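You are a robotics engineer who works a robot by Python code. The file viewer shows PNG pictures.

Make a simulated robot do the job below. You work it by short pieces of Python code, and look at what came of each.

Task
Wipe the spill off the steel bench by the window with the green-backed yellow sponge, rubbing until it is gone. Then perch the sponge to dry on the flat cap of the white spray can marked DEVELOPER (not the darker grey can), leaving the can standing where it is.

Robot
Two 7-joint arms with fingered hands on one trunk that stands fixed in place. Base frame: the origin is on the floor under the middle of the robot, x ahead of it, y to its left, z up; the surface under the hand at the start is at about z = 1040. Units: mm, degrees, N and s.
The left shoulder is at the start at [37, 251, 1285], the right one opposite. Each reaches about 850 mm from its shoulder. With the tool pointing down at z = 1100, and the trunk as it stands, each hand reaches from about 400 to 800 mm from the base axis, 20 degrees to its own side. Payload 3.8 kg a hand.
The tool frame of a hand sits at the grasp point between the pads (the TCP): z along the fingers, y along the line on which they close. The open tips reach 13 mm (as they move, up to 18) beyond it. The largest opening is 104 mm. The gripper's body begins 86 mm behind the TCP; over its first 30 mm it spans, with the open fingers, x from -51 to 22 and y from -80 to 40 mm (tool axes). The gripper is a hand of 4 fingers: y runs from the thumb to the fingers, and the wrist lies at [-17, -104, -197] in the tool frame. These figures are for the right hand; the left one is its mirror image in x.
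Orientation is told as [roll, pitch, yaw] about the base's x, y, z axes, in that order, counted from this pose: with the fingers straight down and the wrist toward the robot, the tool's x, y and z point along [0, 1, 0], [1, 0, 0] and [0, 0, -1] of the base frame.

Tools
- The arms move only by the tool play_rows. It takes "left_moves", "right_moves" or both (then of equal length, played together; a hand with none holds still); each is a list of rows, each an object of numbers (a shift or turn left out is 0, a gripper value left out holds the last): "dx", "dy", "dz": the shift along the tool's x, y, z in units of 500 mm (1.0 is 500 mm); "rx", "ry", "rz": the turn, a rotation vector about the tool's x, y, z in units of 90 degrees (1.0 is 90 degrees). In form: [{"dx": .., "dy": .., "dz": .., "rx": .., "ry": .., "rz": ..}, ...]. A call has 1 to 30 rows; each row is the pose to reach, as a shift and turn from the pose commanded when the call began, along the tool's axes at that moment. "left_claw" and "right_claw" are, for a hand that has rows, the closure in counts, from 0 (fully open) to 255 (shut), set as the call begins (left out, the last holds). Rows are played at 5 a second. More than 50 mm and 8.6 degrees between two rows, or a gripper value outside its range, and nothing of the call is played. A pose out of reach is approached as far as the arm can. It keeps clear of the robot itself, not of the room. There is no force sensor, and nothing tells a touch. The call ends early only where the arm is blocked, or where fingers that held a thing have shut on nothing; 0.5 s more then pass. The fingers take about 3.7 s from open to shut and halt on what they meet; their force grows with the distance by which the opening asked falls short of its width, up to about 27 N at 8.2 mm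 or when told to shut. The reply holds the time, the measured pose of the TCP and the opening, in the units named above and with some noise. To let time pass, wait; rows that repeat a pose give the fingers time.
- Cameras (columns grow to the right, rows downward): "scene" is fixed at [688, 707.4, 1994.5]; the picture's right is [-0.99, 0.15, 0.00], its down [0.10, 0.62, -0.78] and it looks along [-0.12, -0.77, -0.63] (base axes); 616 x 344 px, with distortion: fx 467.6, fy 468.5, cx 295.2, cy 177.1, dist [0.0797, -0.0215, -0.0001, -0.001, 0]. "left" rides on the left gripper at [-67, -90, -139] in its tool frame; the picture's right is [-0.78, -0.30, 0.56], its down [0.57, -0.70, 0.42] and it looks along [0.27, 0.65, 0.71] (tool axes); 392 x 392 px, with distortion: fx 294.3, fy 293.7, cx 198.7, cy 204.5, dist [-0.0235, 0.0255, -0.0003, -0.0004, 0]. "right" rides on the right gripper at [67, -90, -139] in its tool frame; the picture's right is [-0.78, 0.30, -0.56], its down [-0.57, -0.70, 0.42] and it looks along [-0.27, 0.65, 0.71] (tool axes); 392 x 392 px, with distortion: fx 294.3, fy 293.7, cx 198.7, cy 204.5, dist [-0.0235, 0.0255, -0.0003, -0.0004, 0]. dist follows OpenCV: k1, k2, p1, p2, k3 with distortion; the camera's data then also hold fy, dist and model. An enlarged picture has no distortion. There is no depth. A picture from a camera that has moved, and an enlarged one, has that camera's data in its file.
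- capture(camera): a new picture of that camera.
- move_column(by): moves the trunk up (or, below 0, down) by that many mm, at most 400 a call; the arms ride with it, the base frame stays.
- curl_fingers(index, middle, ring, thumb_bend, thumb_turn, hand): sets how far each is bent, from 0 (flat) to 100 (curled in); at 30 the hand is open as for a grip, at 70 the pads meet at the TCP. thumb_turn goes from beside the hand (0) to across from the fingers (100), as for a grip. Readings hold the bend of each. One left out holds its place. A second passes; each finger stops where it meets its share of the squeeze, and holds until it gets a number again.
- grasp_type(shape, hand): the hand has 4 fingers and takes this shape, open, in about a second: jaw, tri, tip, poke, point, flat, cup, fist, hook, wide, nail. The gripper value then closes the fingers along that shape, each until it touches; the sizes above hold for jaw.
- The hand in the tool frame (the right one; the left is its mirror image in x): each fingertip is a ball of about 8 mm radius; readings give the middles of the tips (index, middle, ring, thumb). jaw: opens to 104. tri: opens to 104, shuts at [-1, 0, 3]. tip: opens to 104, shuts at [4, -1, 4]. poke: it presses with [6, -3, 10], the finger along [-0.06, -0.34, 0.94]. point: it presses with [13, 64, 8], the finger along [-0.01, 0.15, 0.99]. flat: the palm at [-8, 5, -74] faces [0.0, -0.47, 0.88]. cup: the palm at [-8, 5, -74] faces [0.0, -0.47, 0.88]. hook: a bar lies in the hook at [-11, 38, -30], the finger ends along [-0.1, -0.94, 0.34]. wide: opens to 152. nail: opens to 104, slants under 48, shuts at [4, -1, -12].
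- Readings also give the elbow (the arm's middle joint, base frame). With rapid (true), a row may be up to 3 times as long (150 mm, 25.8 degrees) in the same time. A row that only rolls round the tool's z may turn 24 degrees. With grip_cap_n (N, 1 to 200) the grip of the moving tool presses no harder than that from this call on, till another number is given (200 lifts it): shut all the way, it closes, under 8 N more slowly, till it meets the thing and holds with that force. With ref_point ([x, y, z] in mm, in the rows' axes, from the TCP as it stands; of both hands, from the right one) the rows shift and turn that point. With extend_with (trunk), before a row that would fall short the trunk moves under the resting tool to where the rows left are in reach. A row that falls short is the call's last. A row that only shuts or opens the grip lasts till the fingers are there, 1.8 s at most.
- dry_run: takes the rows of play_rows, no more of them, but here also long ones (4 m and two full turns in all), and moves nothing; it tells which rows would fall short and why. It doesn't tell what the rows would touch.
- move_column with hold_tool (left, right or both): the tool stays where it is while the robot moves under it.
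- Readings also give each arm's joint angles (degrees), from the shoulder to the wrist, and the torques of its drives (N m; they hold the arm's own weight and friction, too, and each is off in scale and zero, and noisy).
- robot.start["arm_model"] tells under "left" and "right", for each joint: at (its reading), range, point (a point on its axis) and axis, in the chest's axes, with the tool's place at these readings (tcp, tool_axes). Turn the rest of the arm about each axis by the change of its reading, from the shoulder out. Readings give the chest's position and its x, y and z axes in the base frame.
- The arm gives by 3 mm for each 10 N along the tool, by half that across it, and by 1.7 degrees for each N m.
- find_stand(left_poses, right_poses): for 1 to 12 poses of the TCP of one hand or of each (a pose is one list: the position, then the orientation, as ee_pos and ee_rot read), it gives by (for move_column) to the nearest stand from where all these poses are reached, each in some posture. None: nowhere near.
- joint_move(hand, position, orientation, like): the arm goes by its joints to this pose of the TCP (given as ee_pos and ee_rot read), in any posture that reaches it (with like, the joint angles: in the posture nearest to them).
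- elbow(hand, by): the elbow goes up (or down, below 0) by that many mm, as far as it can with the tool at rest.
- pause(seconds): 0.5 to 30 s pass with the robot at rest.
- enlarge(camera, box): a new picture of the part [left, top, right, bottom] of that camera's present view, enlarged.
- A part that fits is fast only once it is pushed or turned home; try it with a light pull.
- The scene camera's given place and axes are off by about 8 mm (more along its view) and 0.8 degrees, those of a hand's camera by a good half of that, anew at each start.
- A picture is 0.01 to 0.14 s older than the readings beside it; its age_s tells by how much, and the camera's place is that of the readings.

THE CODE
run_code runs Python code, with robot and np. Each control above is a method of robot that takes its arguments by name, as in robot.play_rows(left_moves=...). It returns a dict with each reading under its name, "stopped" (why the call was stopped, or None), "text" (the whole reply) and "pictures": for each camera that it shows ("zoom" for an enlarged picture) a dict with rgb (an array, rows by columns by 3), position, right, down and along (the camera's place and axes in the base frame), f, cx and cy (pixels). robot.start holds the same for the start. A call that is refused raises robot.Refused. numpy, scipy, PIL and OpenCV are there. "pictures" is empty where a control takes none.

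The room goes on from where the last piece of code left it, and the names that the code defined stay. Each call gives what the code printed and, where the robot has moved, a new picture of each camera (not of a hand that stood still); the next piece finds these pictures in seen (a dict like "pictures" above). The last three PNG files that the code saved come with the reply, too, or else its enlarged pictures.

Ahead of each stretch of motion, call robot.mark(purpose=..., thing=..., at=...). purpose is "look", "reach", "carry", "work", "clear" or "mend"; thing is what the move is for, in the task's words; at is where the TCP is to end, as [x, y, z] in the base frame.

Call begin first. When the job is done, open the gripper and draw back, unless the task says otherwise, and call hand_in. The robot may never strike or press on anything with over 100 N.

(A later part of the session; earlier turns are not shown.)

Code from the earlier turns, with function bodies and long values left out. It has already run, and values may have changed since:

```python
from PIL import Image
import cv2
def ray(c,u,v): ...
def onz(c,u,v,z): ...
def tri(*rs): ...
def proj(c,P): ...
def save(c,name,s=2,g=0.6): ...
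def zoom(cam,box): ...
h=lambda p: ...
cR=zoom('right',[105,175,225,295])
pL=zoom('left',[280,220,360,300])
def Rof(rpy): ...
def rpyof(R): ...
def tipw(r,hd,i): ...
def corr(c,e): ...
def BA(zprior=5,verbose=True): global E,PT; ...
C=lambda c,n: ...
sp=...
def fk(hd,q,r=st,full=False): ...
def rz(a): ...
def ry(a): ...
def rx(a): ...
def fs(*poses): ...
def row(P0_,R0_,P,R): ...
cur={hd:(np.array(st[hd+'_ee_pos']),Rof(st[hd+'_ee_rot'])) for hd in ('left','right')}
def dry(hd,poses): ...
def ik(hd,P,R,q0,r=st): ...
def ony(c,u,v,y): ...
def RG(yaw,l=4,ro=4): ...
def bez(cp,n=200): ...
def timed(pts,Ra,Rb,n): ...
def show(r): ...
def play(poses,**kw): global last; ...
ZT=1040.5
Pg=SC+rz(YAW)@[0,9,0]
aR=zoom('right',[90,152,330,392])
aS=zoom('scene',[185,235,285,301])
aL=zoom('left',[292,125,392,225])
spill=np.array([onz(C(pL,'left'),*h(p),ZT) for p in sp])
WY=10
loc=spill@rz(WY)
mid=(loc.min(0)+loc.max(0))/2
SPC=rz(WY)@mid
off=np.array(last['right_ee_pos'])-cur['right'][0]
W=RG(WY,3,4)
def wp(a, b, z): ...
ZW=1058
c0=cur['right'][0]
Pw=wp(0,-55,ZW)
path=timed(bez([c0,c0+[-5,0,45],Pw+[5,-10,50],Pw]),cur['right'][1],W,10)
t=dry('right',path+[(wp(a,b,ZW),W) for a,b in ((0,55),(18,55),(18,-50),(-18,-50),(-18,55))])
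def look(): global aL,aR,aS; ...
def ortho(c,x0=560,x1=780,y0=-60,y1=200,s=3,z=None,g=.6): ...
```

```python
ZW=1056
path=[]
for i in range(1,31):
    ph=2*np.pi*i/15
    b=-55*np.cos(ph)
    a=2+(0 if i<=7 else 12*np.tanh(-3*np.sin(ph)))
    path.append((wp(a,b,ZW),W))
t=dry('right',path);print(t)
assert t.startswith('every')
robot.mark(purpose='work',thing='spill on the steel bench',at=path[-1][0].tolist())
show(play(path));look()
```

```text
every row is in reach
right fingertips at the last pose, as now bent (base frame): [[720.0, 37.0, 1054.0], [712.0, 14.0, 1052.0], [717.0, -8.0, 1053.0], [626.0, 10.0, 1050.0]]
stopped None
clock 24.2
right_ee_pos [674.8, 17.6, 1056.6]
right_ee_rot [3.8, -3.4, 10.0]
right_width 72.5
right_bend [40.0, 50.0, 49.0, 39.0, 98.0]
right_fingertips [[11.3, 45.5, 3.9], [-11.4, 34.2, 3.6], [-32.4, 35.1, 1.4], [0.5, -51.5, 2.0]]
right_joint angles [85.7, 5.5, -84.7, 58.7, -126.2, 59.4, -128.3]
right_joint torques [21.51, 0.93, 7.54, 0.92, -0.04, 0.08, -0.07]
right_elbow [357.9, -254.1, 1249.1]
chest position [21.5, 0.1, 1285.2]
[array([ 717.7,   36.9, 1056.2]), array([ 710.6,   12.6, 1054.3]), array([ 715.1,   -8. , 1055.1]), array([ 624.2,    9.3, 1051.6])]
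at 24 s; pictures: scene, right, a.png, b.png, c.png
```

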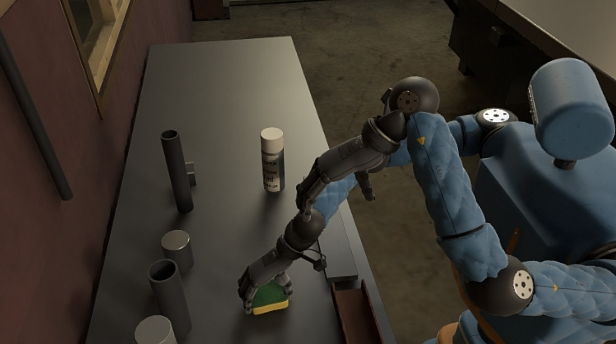

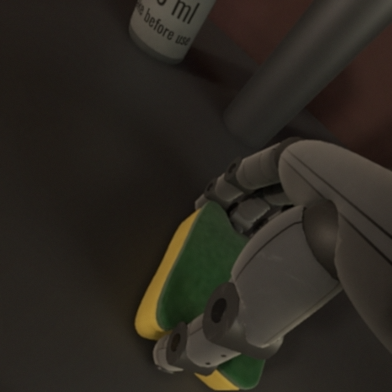

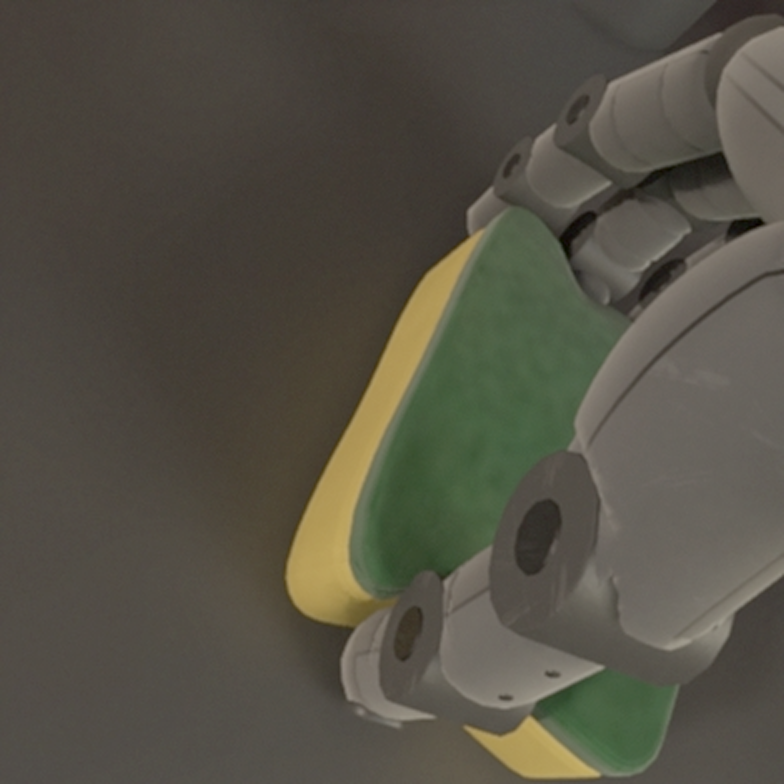

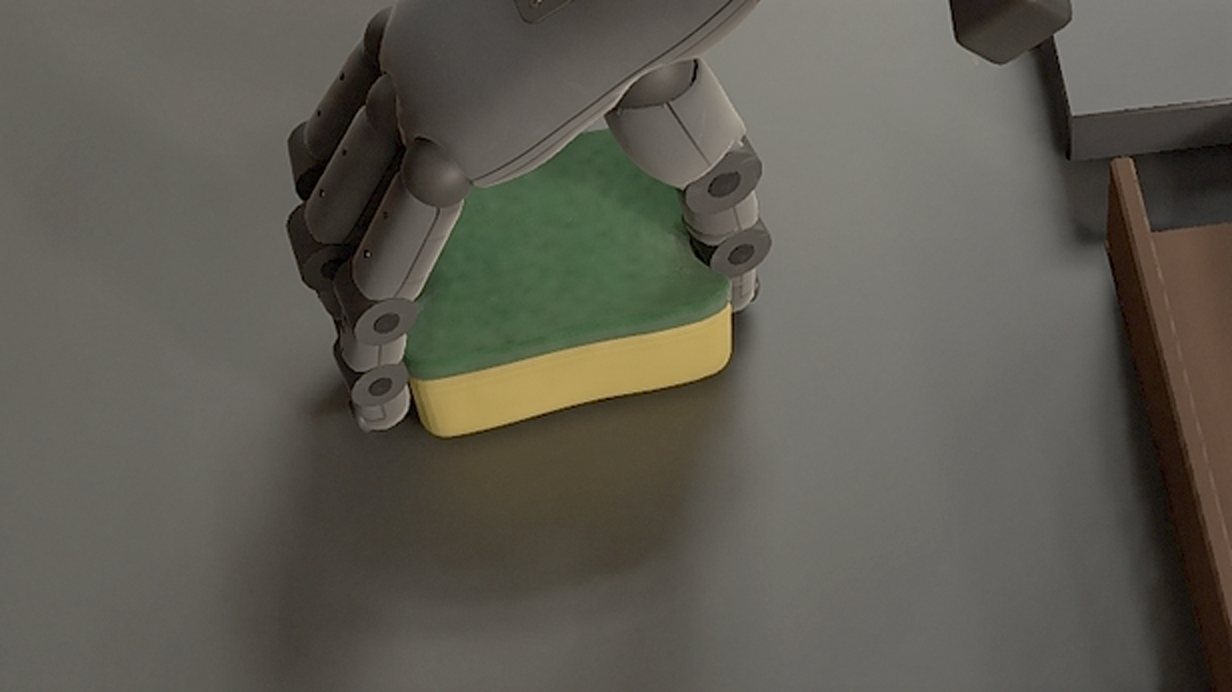

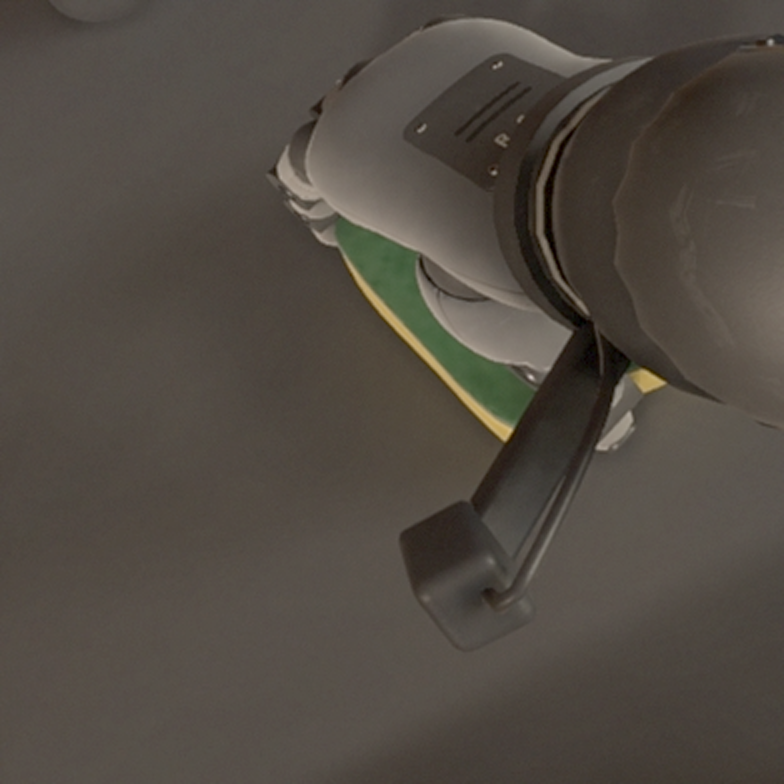

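```python
def enh(im,lo=40,hi=130): return np.clip((im.astype(float)-lo)/(hi-lo)*255,0,255).astype(np.uint8)
bR=zoom('right',[0,110,250,360]);bL=zoom('left',[230,170,392,332])
Image.fromarray(enh(np.hstack([ortho(C(aS,'scene'),s=2),ortho(C(bR,'right'),s=2),ortho(C(bL,'left'),s=2)]))).save('a.png')
```

```text
at 24 s; pictures: a.png
```

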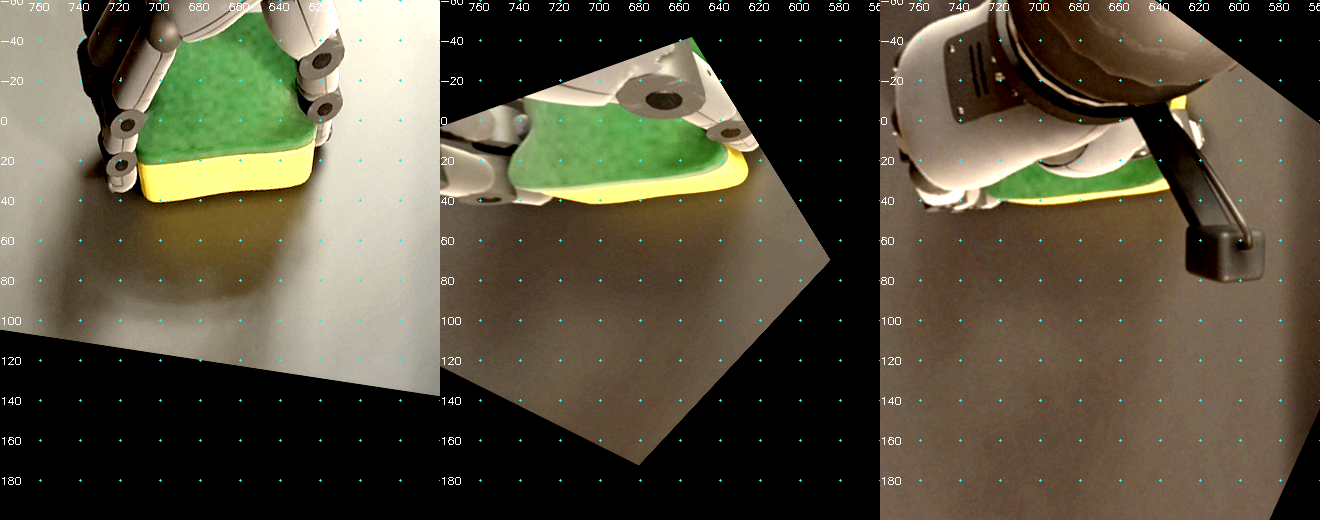

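```python
CAN=PT['can'].copy();CY=-10
K=RG(CY,3,4)
Pc=CAN+rz(CY)@[3.5,14,0];Pc[2]=1283
c0=cur['right'][0]
pts=bez([c0,c0+[0,-5,130],[640,-170,1360],Pc+[0,25,75],Pc])
path=timed(pts,cur['right'][1],K,22)
print([p for p,_ in path])
t=dry('right',path+[(Pc-[0,0,30],K)]);print(t)
assert t.startswith('every')
robot.mark(purpose='carry',thing='green-backed yellow sponge',at=[float(Pc[0]),float(Pc[1]),1258.])
show(play(path))
r2=last
aR=zoom('right',[60,152,300,392]);save(aR,'a.png')
aS=zoom('scene',[225,95,325,165]);save(aS,'b.png')
wS=zoom('scene',[190,250,355,344]);wL=zoom('left',[222,160,392,330])
Image.fromarray(np.hstack([enh(ortho(C(wS,'scene')),50,160),enh(ortho(C(wL,'left')))])).save('c.png')
```

```text
[array([ 677.5,   19.5, 1058.9]), array([ 677.4,   18.7, 1067.4]), array([ 677. ,   16.3, 1081.2]), array([ 676.1,   11.2, 1099.7]), array([ 674.5,    2.3, 1122. ]), array([ 672.1,  -11.1, 1147. ]), array([ 668.8,  -29. , 1173.5]), array([ 664.8,  -51.5, 1200.3]), array([ 660.2,  -78.1, 1226.6]), array([ 655.1, -108.3, 1251.2]), array([ 649.7, -141.2, 1273.3]), array([ 644.1, -176.1, 1292.3]), array([ 638.6, -211.9, 1307.4]), array([ 633.3, -247.6, 1318.2]), array([ 628.5, -281.9, 1324.3]), array([ 624.2, -313.8, 1325.5]), array([ 620.8, -341.7, 1322. ]), array([ 618.2, -364.3, 1314.3]), array([ 616.6, -380.3, 1303.8]), array([ 615.9, -389.5, 1293.2]), array([ 615.7, -393.4, 1285.7]), array([ 615.7, -394.4, 1283. ])]
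every row is in reach
right fingertips at the last pose, as now bent (base frame): [[661.0, -392.0, 1251.0], [646.0, -412.0, 1249.0], [643.0, -434.0, 1251.0], [563.0, -385.0, 1247.0]]
stopped None
clock 29.5
right_ee_pos [614.2, -396.6, 1283.3]
right_ee_rot [4.3, -3.0, -10.1]
right_width 72.6
right_bend [40.0, 50.0, 49.0, 39.0, 98.0]
right_fingertips [[11.3, 45.5, 3.9], [-11.4, 34.2, 3.6], [-32.4, 35.1, 1.4], [0.5, -51.5, 2.0]]
right_joint angles [104.6, 54.3, -72.8, 79.3, -107.7, 82.1, -145.8]
right_joint torques [19.4, -2.57, 9.54, 0.2, -0.33, -0.79, 0.08]
right_elbow [241.9, -497.3, 1335.8]
chest position [22.5, -1.8, 1283.6]
at 30 s; pictures: scene, right, a.png, b.png, c.png
```

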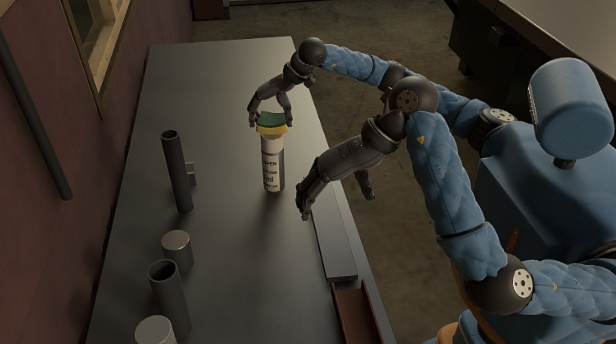

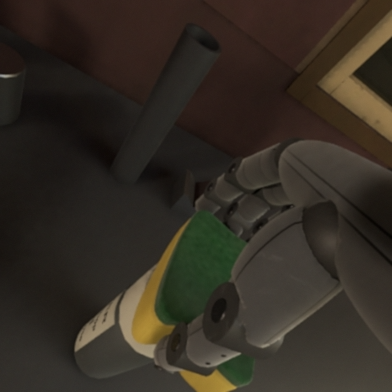

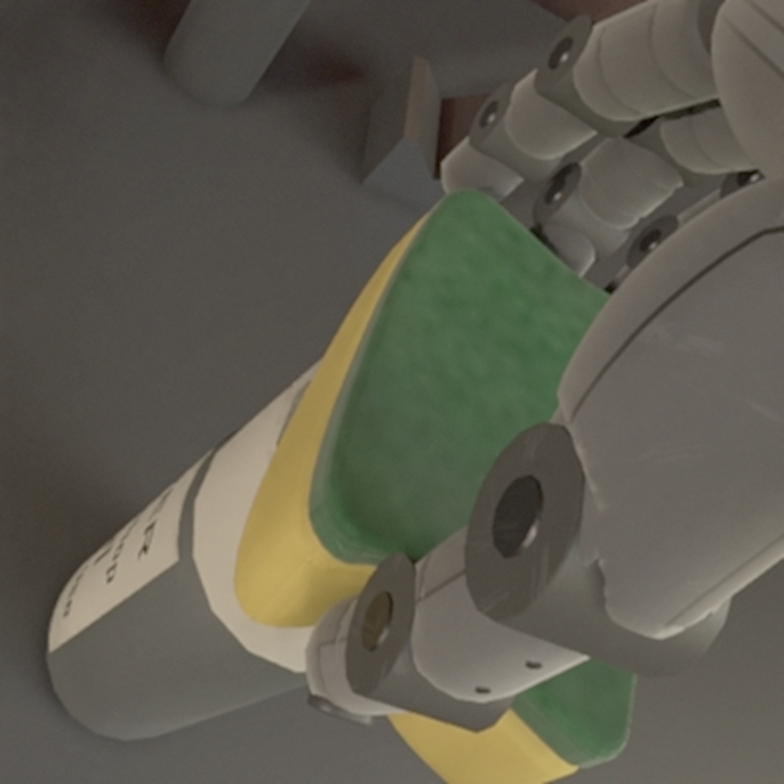

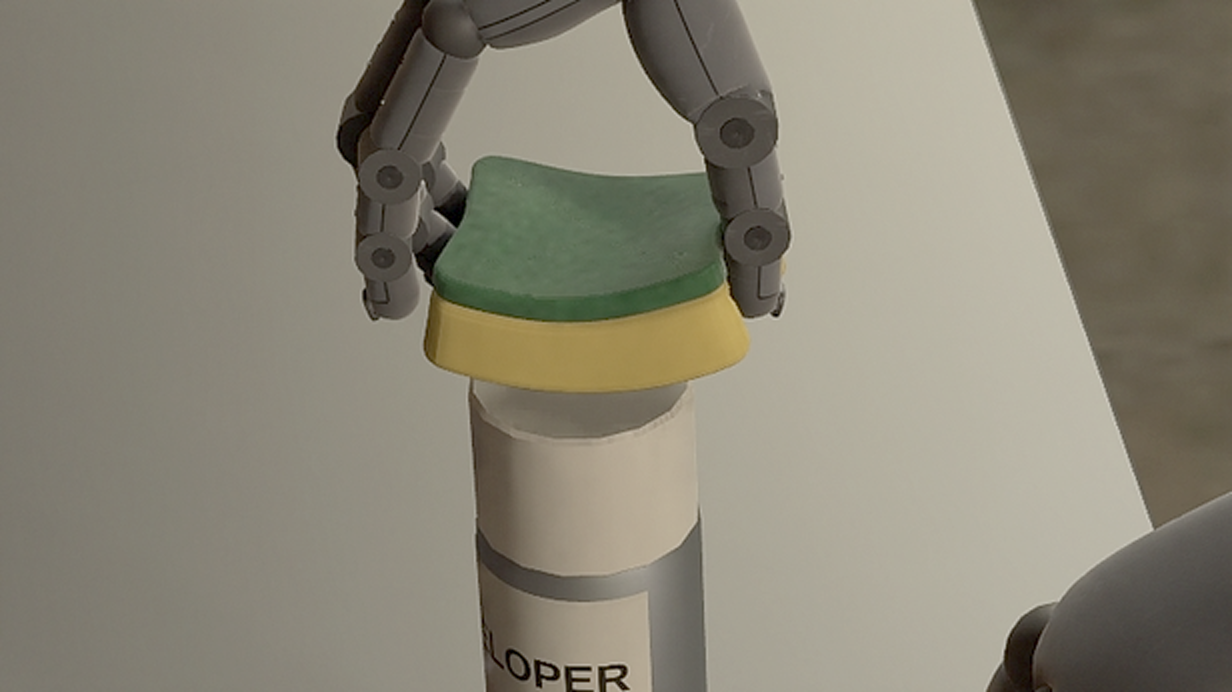

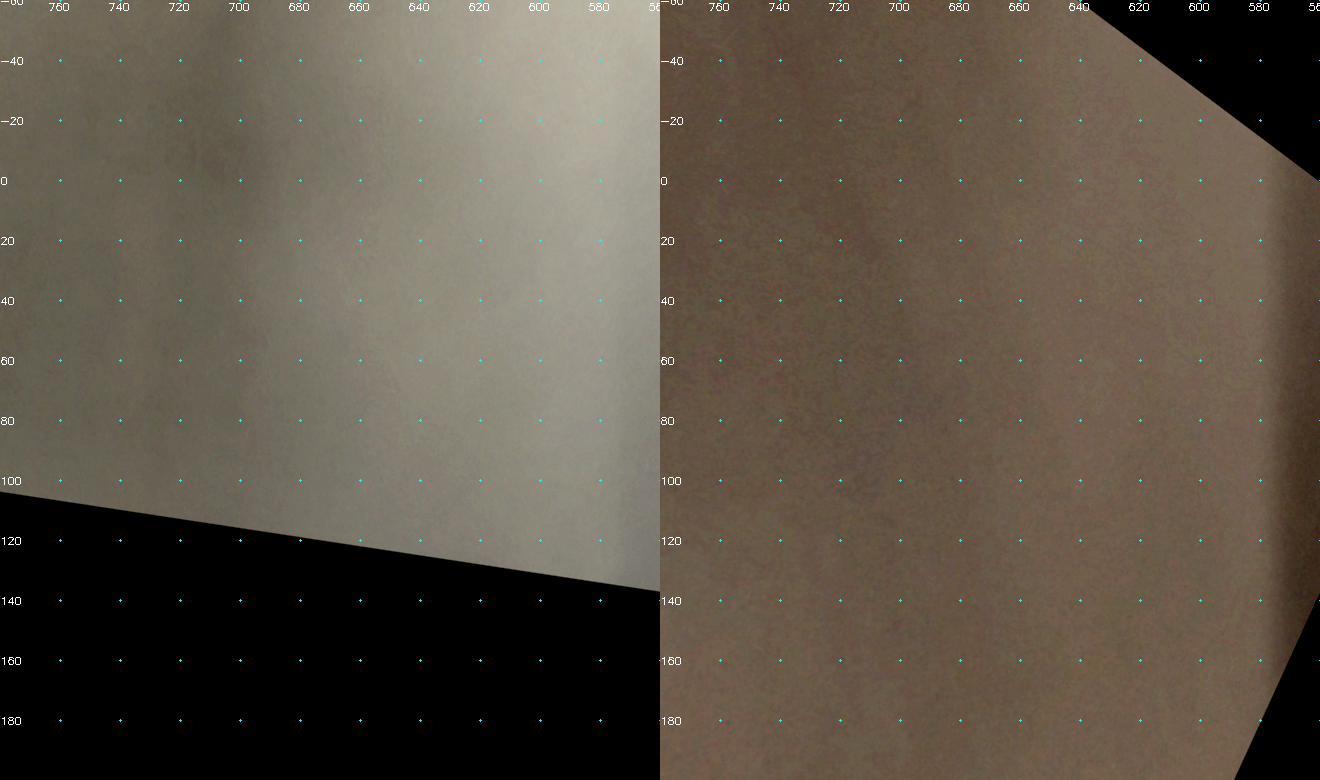

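```python
def overlay(c,cn,name,circ,ptsw=()):
    im=cv2.resize((255*(c['rgb']/255.)**.6).astype(np.uint8),None,fx=2,fy=2,interpolation=cv2.INTER_CUBIC)
    cc=C(c,cn)
    for (x,y,z,r) in circ:
        for a in np.linspace(0,2*np.pi,60):
            u=2*proj(cc,[x+r*np.cos(a),y+r*np.sin(a),z])+.5;cv2.circle(im,(int(u[0]),int(u[1])),1,(255,0,0),-1)
    for P in ptsw:
        u=2*proj(cc,P)+.5;cv2.circle(im,(int(u[0]),int(u[1])),3,(0,255,255),-1)
    Image.fromarray(im).save(name)
circ=[(*CAN,31.3),(CAN[0],CAN[1],CAN[2]-48,32.5),(CAN[0],CAN[1],ZT,32.5)]
tp=[tipw(last,'right',i) for i in range(4)]
overlay(aR,'right','a.png',circ,tp);overlay(aS,'scene','b.png',circ,tp)
print('label corner',tri(ray(C(aR,'right'),*h((178,562))),ray(C(aS,'scene'),*h((647,591)))), tri(ray(C(cR,'right'),*h((307,301))),ray(C(aS,'scene'),*h((647,591)))))
print('near thumb-side bottom corner',tri(ray(C(aR,'right'),*h((245,612))),ray(C(aS,'scene'),*h((744,360)))))
print('near thumb-side green/yellow corner',tri(ray(C(aR,'right'),*h((320,543))),ray(C(aS,'scene'),*h((722,285)))))
print('near finger-side top corner',tri(ray(C(aR,'right'),*h((455,191))),ray(C(aS,'scene'),*h((438,275)))))
for z in (1288,1293,1298): print(z,[onz(C(aS,'scene'),*h(p),z) for p in ((438,275),(478,158),(720,263))],[onz(C(aR,'right'),*h(p),z) for p in ((455,191),(335,520),(622,748))])
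```

```text
label corner (array([ 597.8, -378.2, 1184.2]), [np.float64(1.0685915572465248), np.float64(1.068591557246436)]) (array([ 597. , -377.3, 1184.3]), [np.float64(0.09406160924227314), np.float64(0.09406160924218324)])
near thumb-side bottom corner (array([ 569.4, -371. , 1265.9]), [np.float64(1.4720926041774272), np.float64(1.4720926041772666)])
near thumb-side green/yellow corner (array([ 574.7, -371.7, 1290.7]), [np.float64(1.4116203195823396), np.float64(1.4116203195824366)])
near finger-side top corner (array([ 649.8, -385.8, 1291.6]), [np.float64(0.0828912931681615), np.float64(0.08289129316816976)])
1288 [array([ 649.6, -391.6, 1288. ]), array([ 633.4, -450.9, 1288. ]), array([ 572.3, -385.4, 1288. ])] [array([ 653. , -387.5, 1288. ]), array([ 581. , -375.1, 1288. ]), array([ 560.5, -430.7, 1288. ])]
1293 [array([ 650. , -383.8, 1293. ]), array([ 633.8, -442.7, 1293. ]), array([ 573.2, -377.6, 1293. ])] [array([ 648.5, -385.1, 1293. ]), array([ 579.1, -373.1, 1293. ]), array([ 559.3, -426.7, 1293. ])]
1298 [array([ 650.3, -376. , 1298. ]), array([ 634.3, -434.4, 1298. ]), array([ 574.1, -369.9, 1298. ])] [array([ 644. , -382.6, 1298. ]), array([ 577.2, -371.1, 1298. ]), array([ 558.2, -422.7, 1298. ])]
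at 30 s; pictures: a.png, b.png
```

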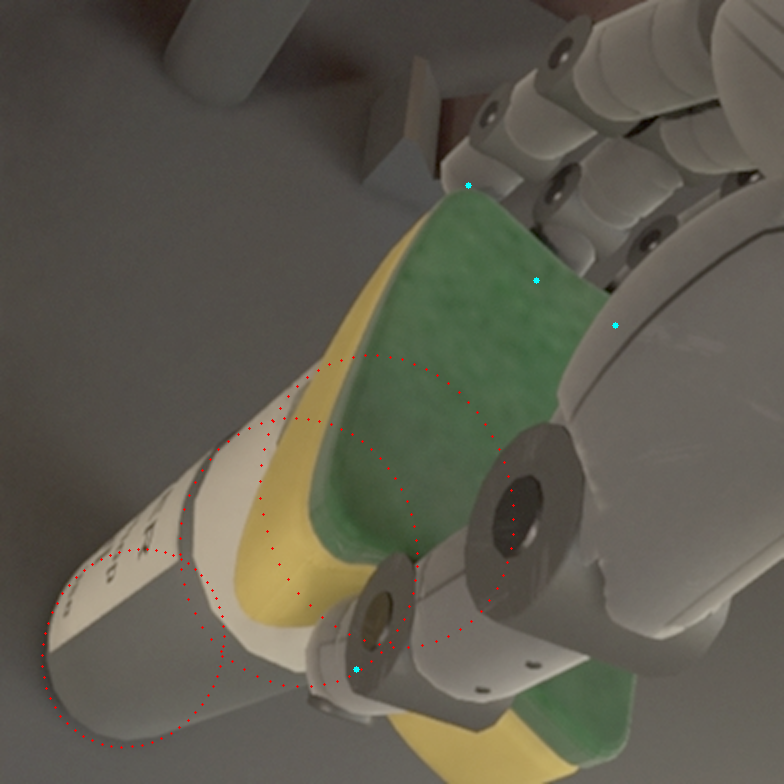

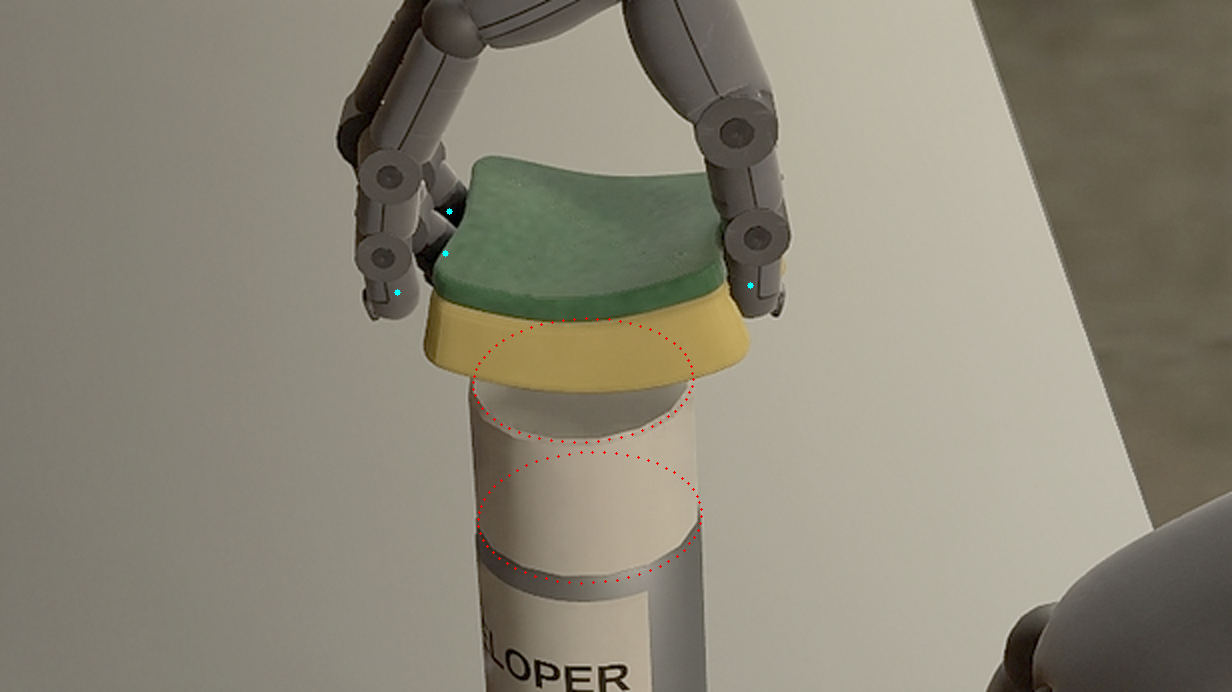

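```python
c0=cur['right'][0];Pd=c0+[3,-1,-22]
path=timed(bez([c0,Pd+[0,0,10],Pd]),K,K,6)
robot.mark(purpose='carry',thing='green-backed yellow sponge',at=Pd.tolist())
show(play(path))
aR=zoom('right',[60,152,300,392]);aS=zoom('scene',[215,100,335,200])
overlay(aR,'right','a.png',circ);overlay(aS,'scene','b.png',circ)
```

```text
stopped None
clock 31.2
right_ee_pos [617.3, -396.3, 1259.6]
right_ee_rot [4.0, -3.0, -9.9]
right_width 72.6
right_bend [40.0, 50.0, 49.0, 39.0, 98.0]
right_fingertips [[11.3, 45.5, 3.9], [-11.4, 34.2, 3.6], [-32.4, 35.1, 1.4], [0.5, -51.5, 2.0]]
right_joint angles [101.9, 55.5, -73.4, 81.0, -108.6, 79.4, -144.8]
right_joint torques [16.99, -1.26, 9.34, 0.8, -0.21, -0.55, 0.08]
right_elbow [240.6, -499.2, 1324.5]
chest position [22.4, -1.7, 1283.6]
at 31 s; pictures: scene, right, a.png, b.png
```

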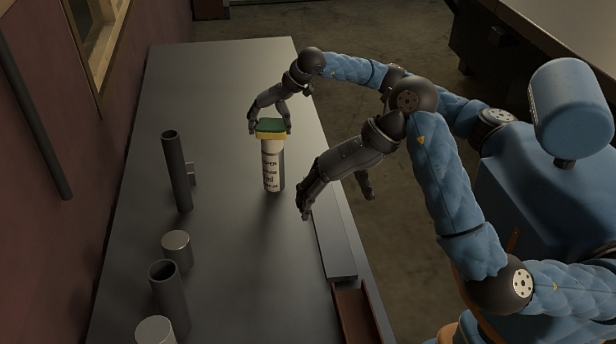

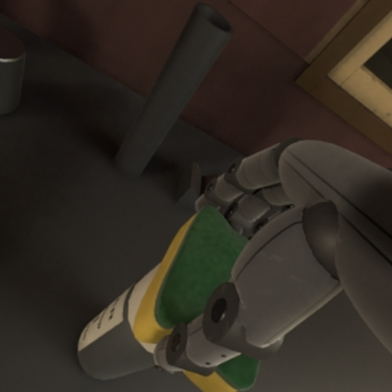

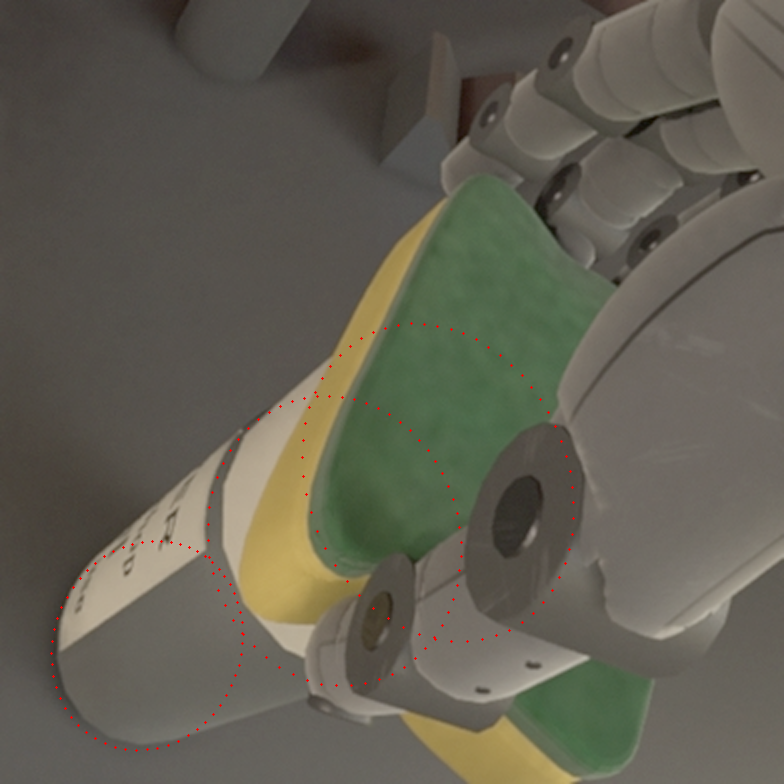

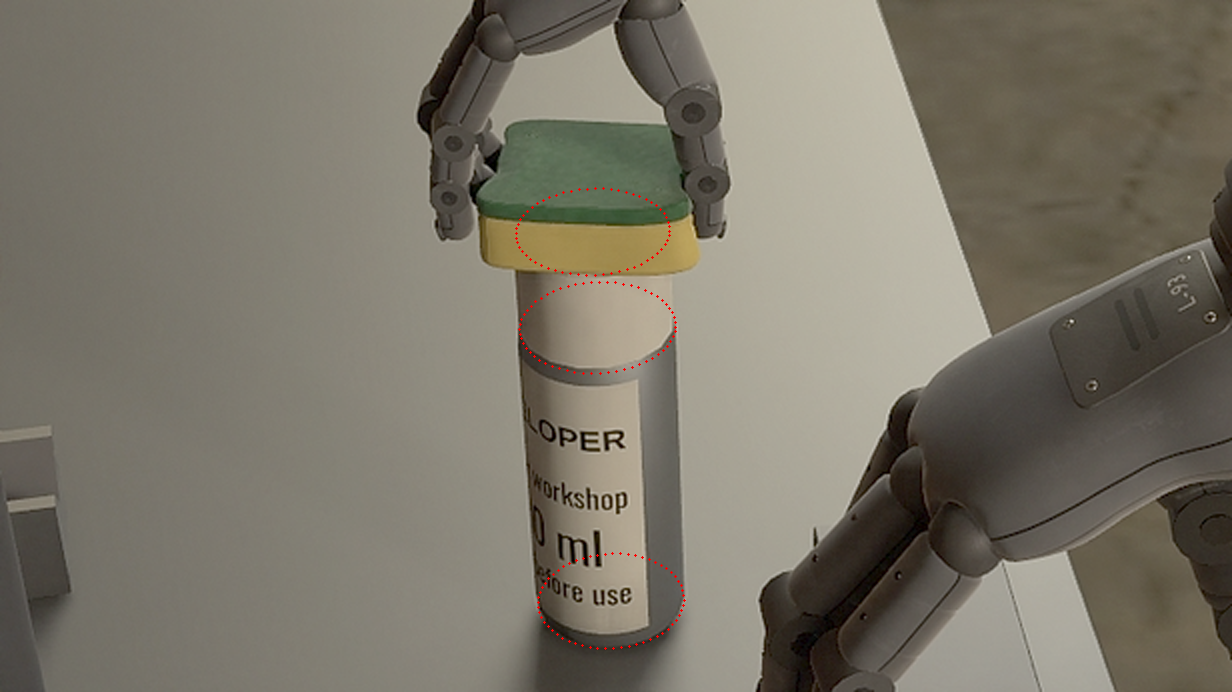

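```python
Pup=Pd+[-70,0,105]
robot.mark(purpose='clear',thing='green-backed yellow sponge',at=Pup.tolist())
show(play([cur['right']],right_claw=36))
aR=zoom('right',[60,152,300,392]);aS=zoom('scene',[215,100,335,200])
overlay(aR,'right','a.png',circ);overlay(aS,'scene','b.png',circ)
```

```text
stopped None
clock 32.2
right_ee_pos [617.1, -396.2, 1259.2]
right_ee_rot [4.0, -3.0, -9.9]
right_width 129.8
right_bend [23.0, 23.0, 21.0, 0.0, 97.0]
right_fingertips [[13.8, 72.4, -4.8], [-11.1, 73.0, -4.2], [-36.0, 72.6, -8.0], [-0.6, -72.4, -4.2]]
right_joint angles [101.8, 55.5, -73.4, 81.0, -108.6, 79.4, -144.7]
right_joint torques [19.0, -1.26, 10.08, 0.31, -0.26, -0.77, 0.01]
right_elbow [240.6, -499.2, 1324.5]
chest position [22.4, -1.8, 1283.6]
at 32 s; pictures: scene, right, a.png, b.png
```

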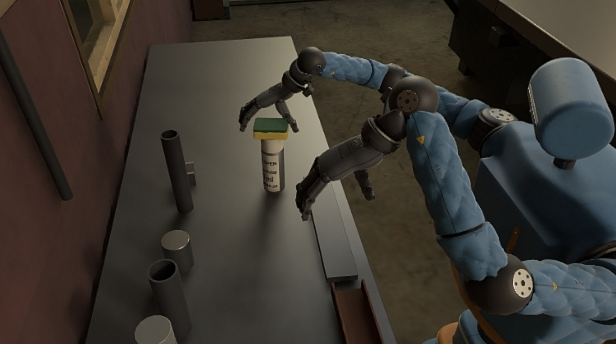

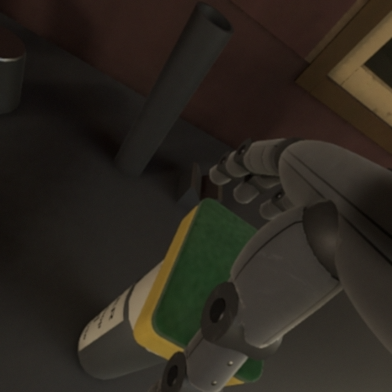

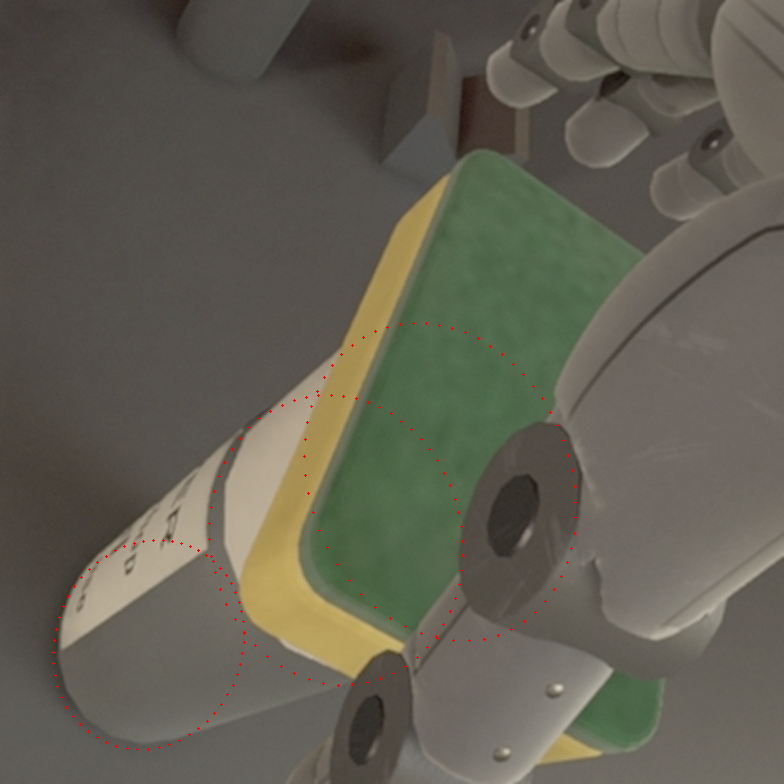

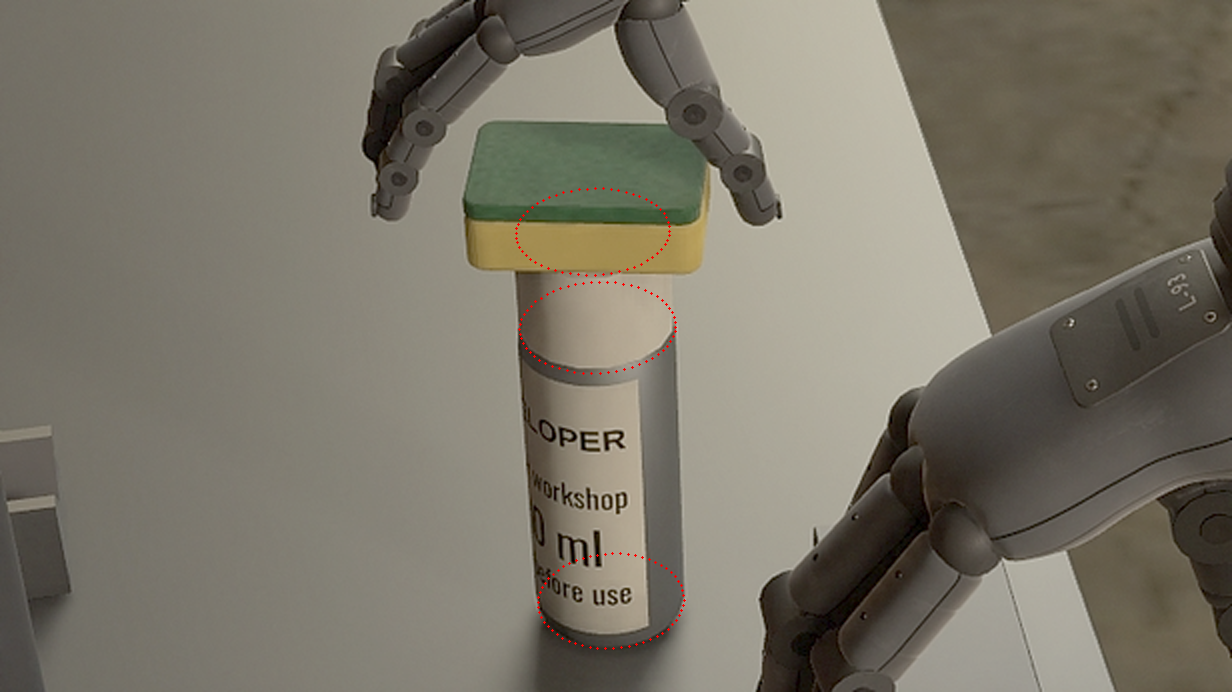

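```python
Pup=Pd+[-80,0,115]
path=timed(bez([Pd,Pd+[0,0,70],Pd+[-10,0,105],Pup]),K,K,9)
t=dry('right',path);print(t);assert t.startswith('every')
robot.mark(purpose='clear',thing='green-backed yellow sponge',at=Pup.tolist())
show(play(path))
aS=zoom('scene',[215,100,335,200]);save(aS,'a.png')
wS=zoom('scene',[130,190,400,344]);save(wS,'b.png')
wL=zoom('left',[222,160,392,330]);save(wL,'c.png',g=.5)
```

```text
every row is in reach
right fingertips at the last pose, as now bent (base frame): [[609.0, -395.0, 1385.0], [606.0, -420.0, 1382.0], [600.0, -444.0, 1384.0], [464.0, -384.0, 1375.0]]
stopped None
clock 34.4
right_ee_pos [536.3, -392.9, 1376.0]
right_ee_rot [4.2, -3.1, -10.0]
right_width 129.5
right_bend [23.0, 23.0, 21.0, 0.0, 97.0]
right_fingertips [[13.8, 72.4, -4.8], [-11.1, 73.3, -5.2], [-36.0, 72.6, -8.0], [-0.6, -72.4, -4.2]]
right_joint angles [114.8, 57.6, -68.2, 86.2, -103.0, 96.8, -143.9]
right_joint torques [16.51, -4.34, 8.86, -0.52, -0.21, -0.67, -0.04]
right_elbow [215.7, -507.7, 1370.1]
chest position [22.2, -1.8, 1283.6]
at 34 s; pictures: scene, right, a.png, b.png, c.png
```

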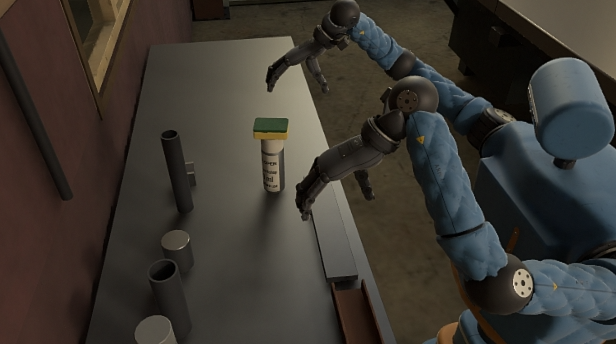

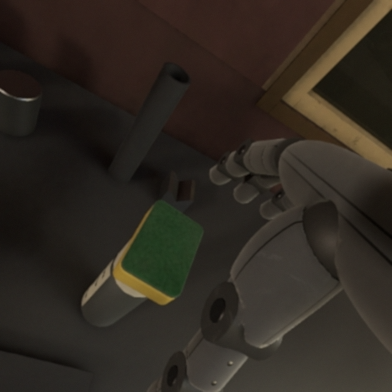

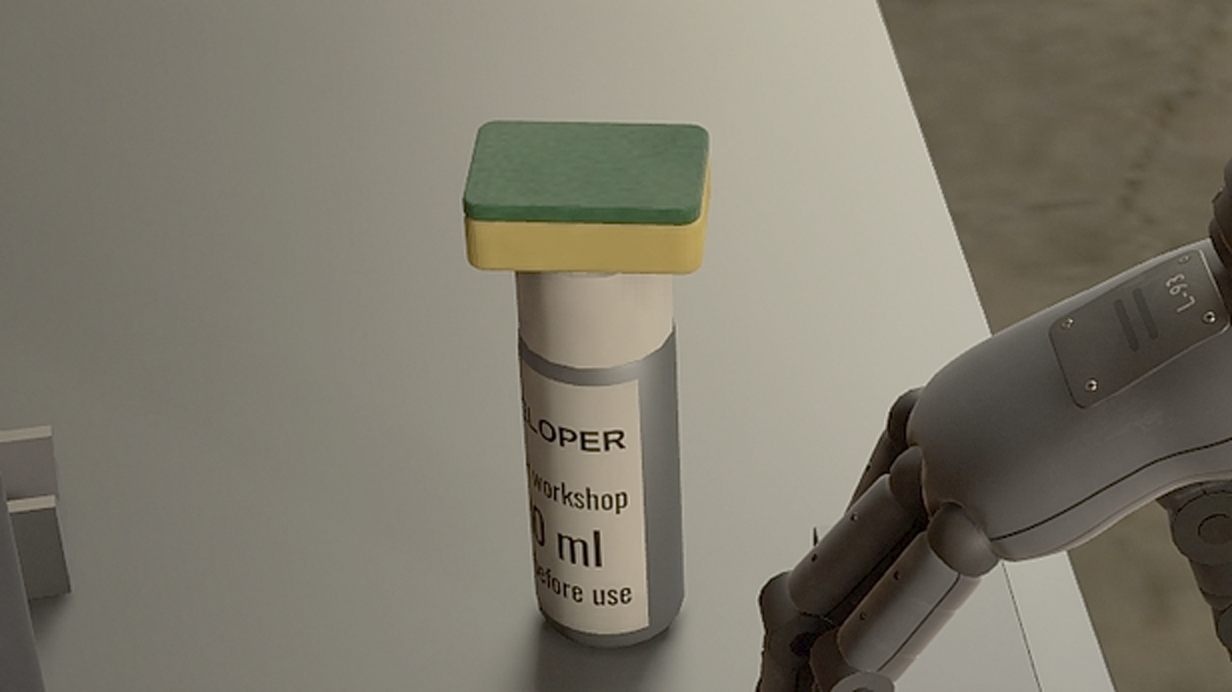

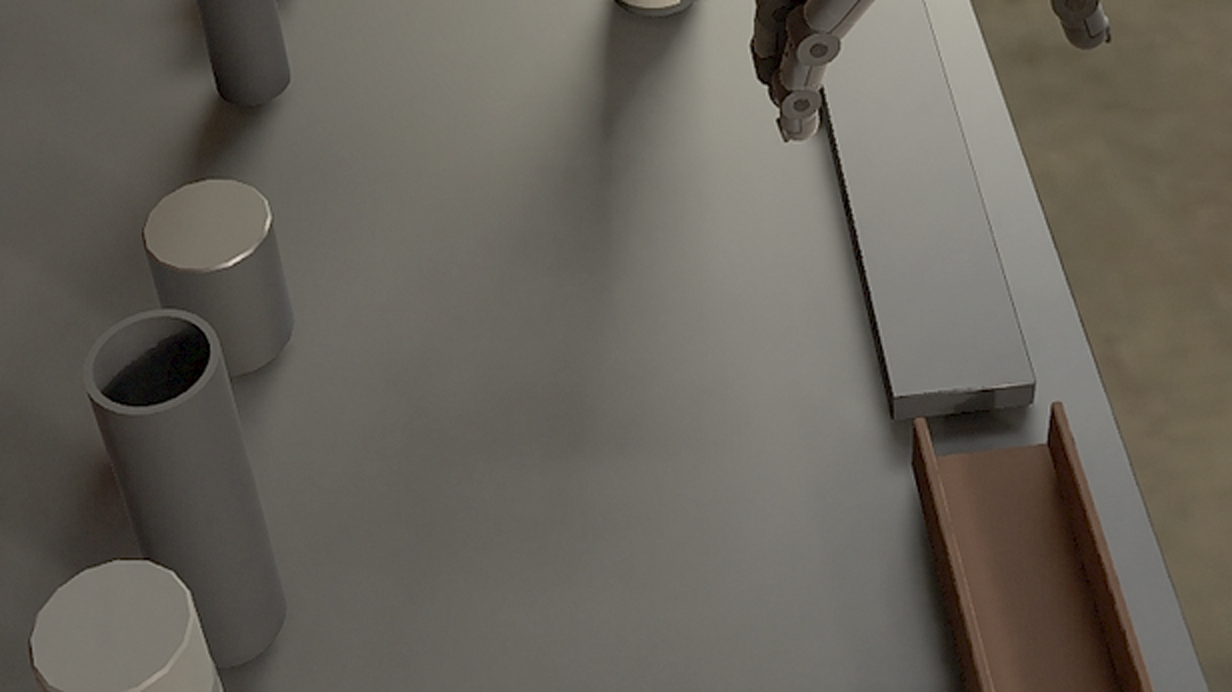

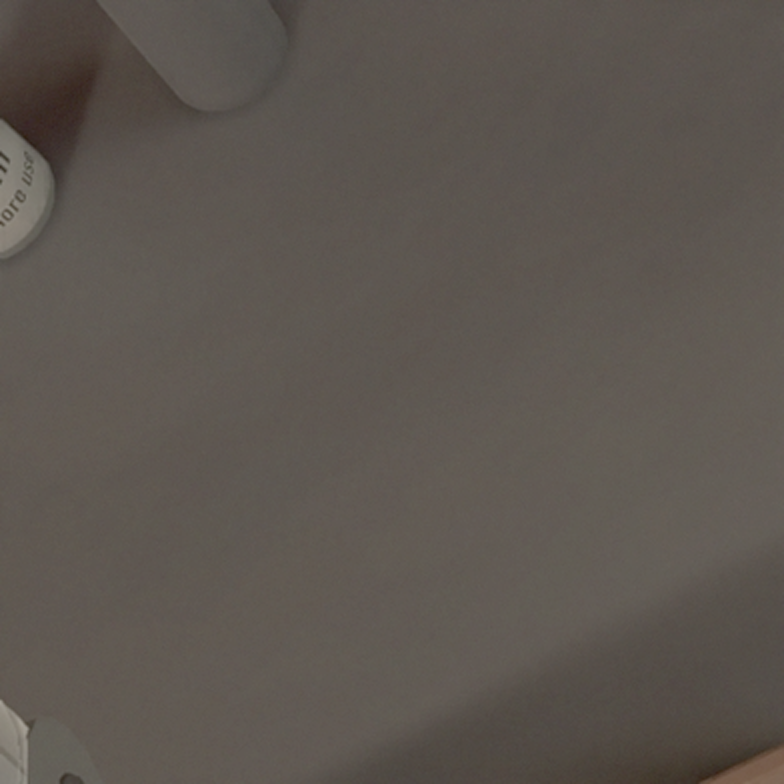

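Request:
hand_in()

```text
Handed in.
```

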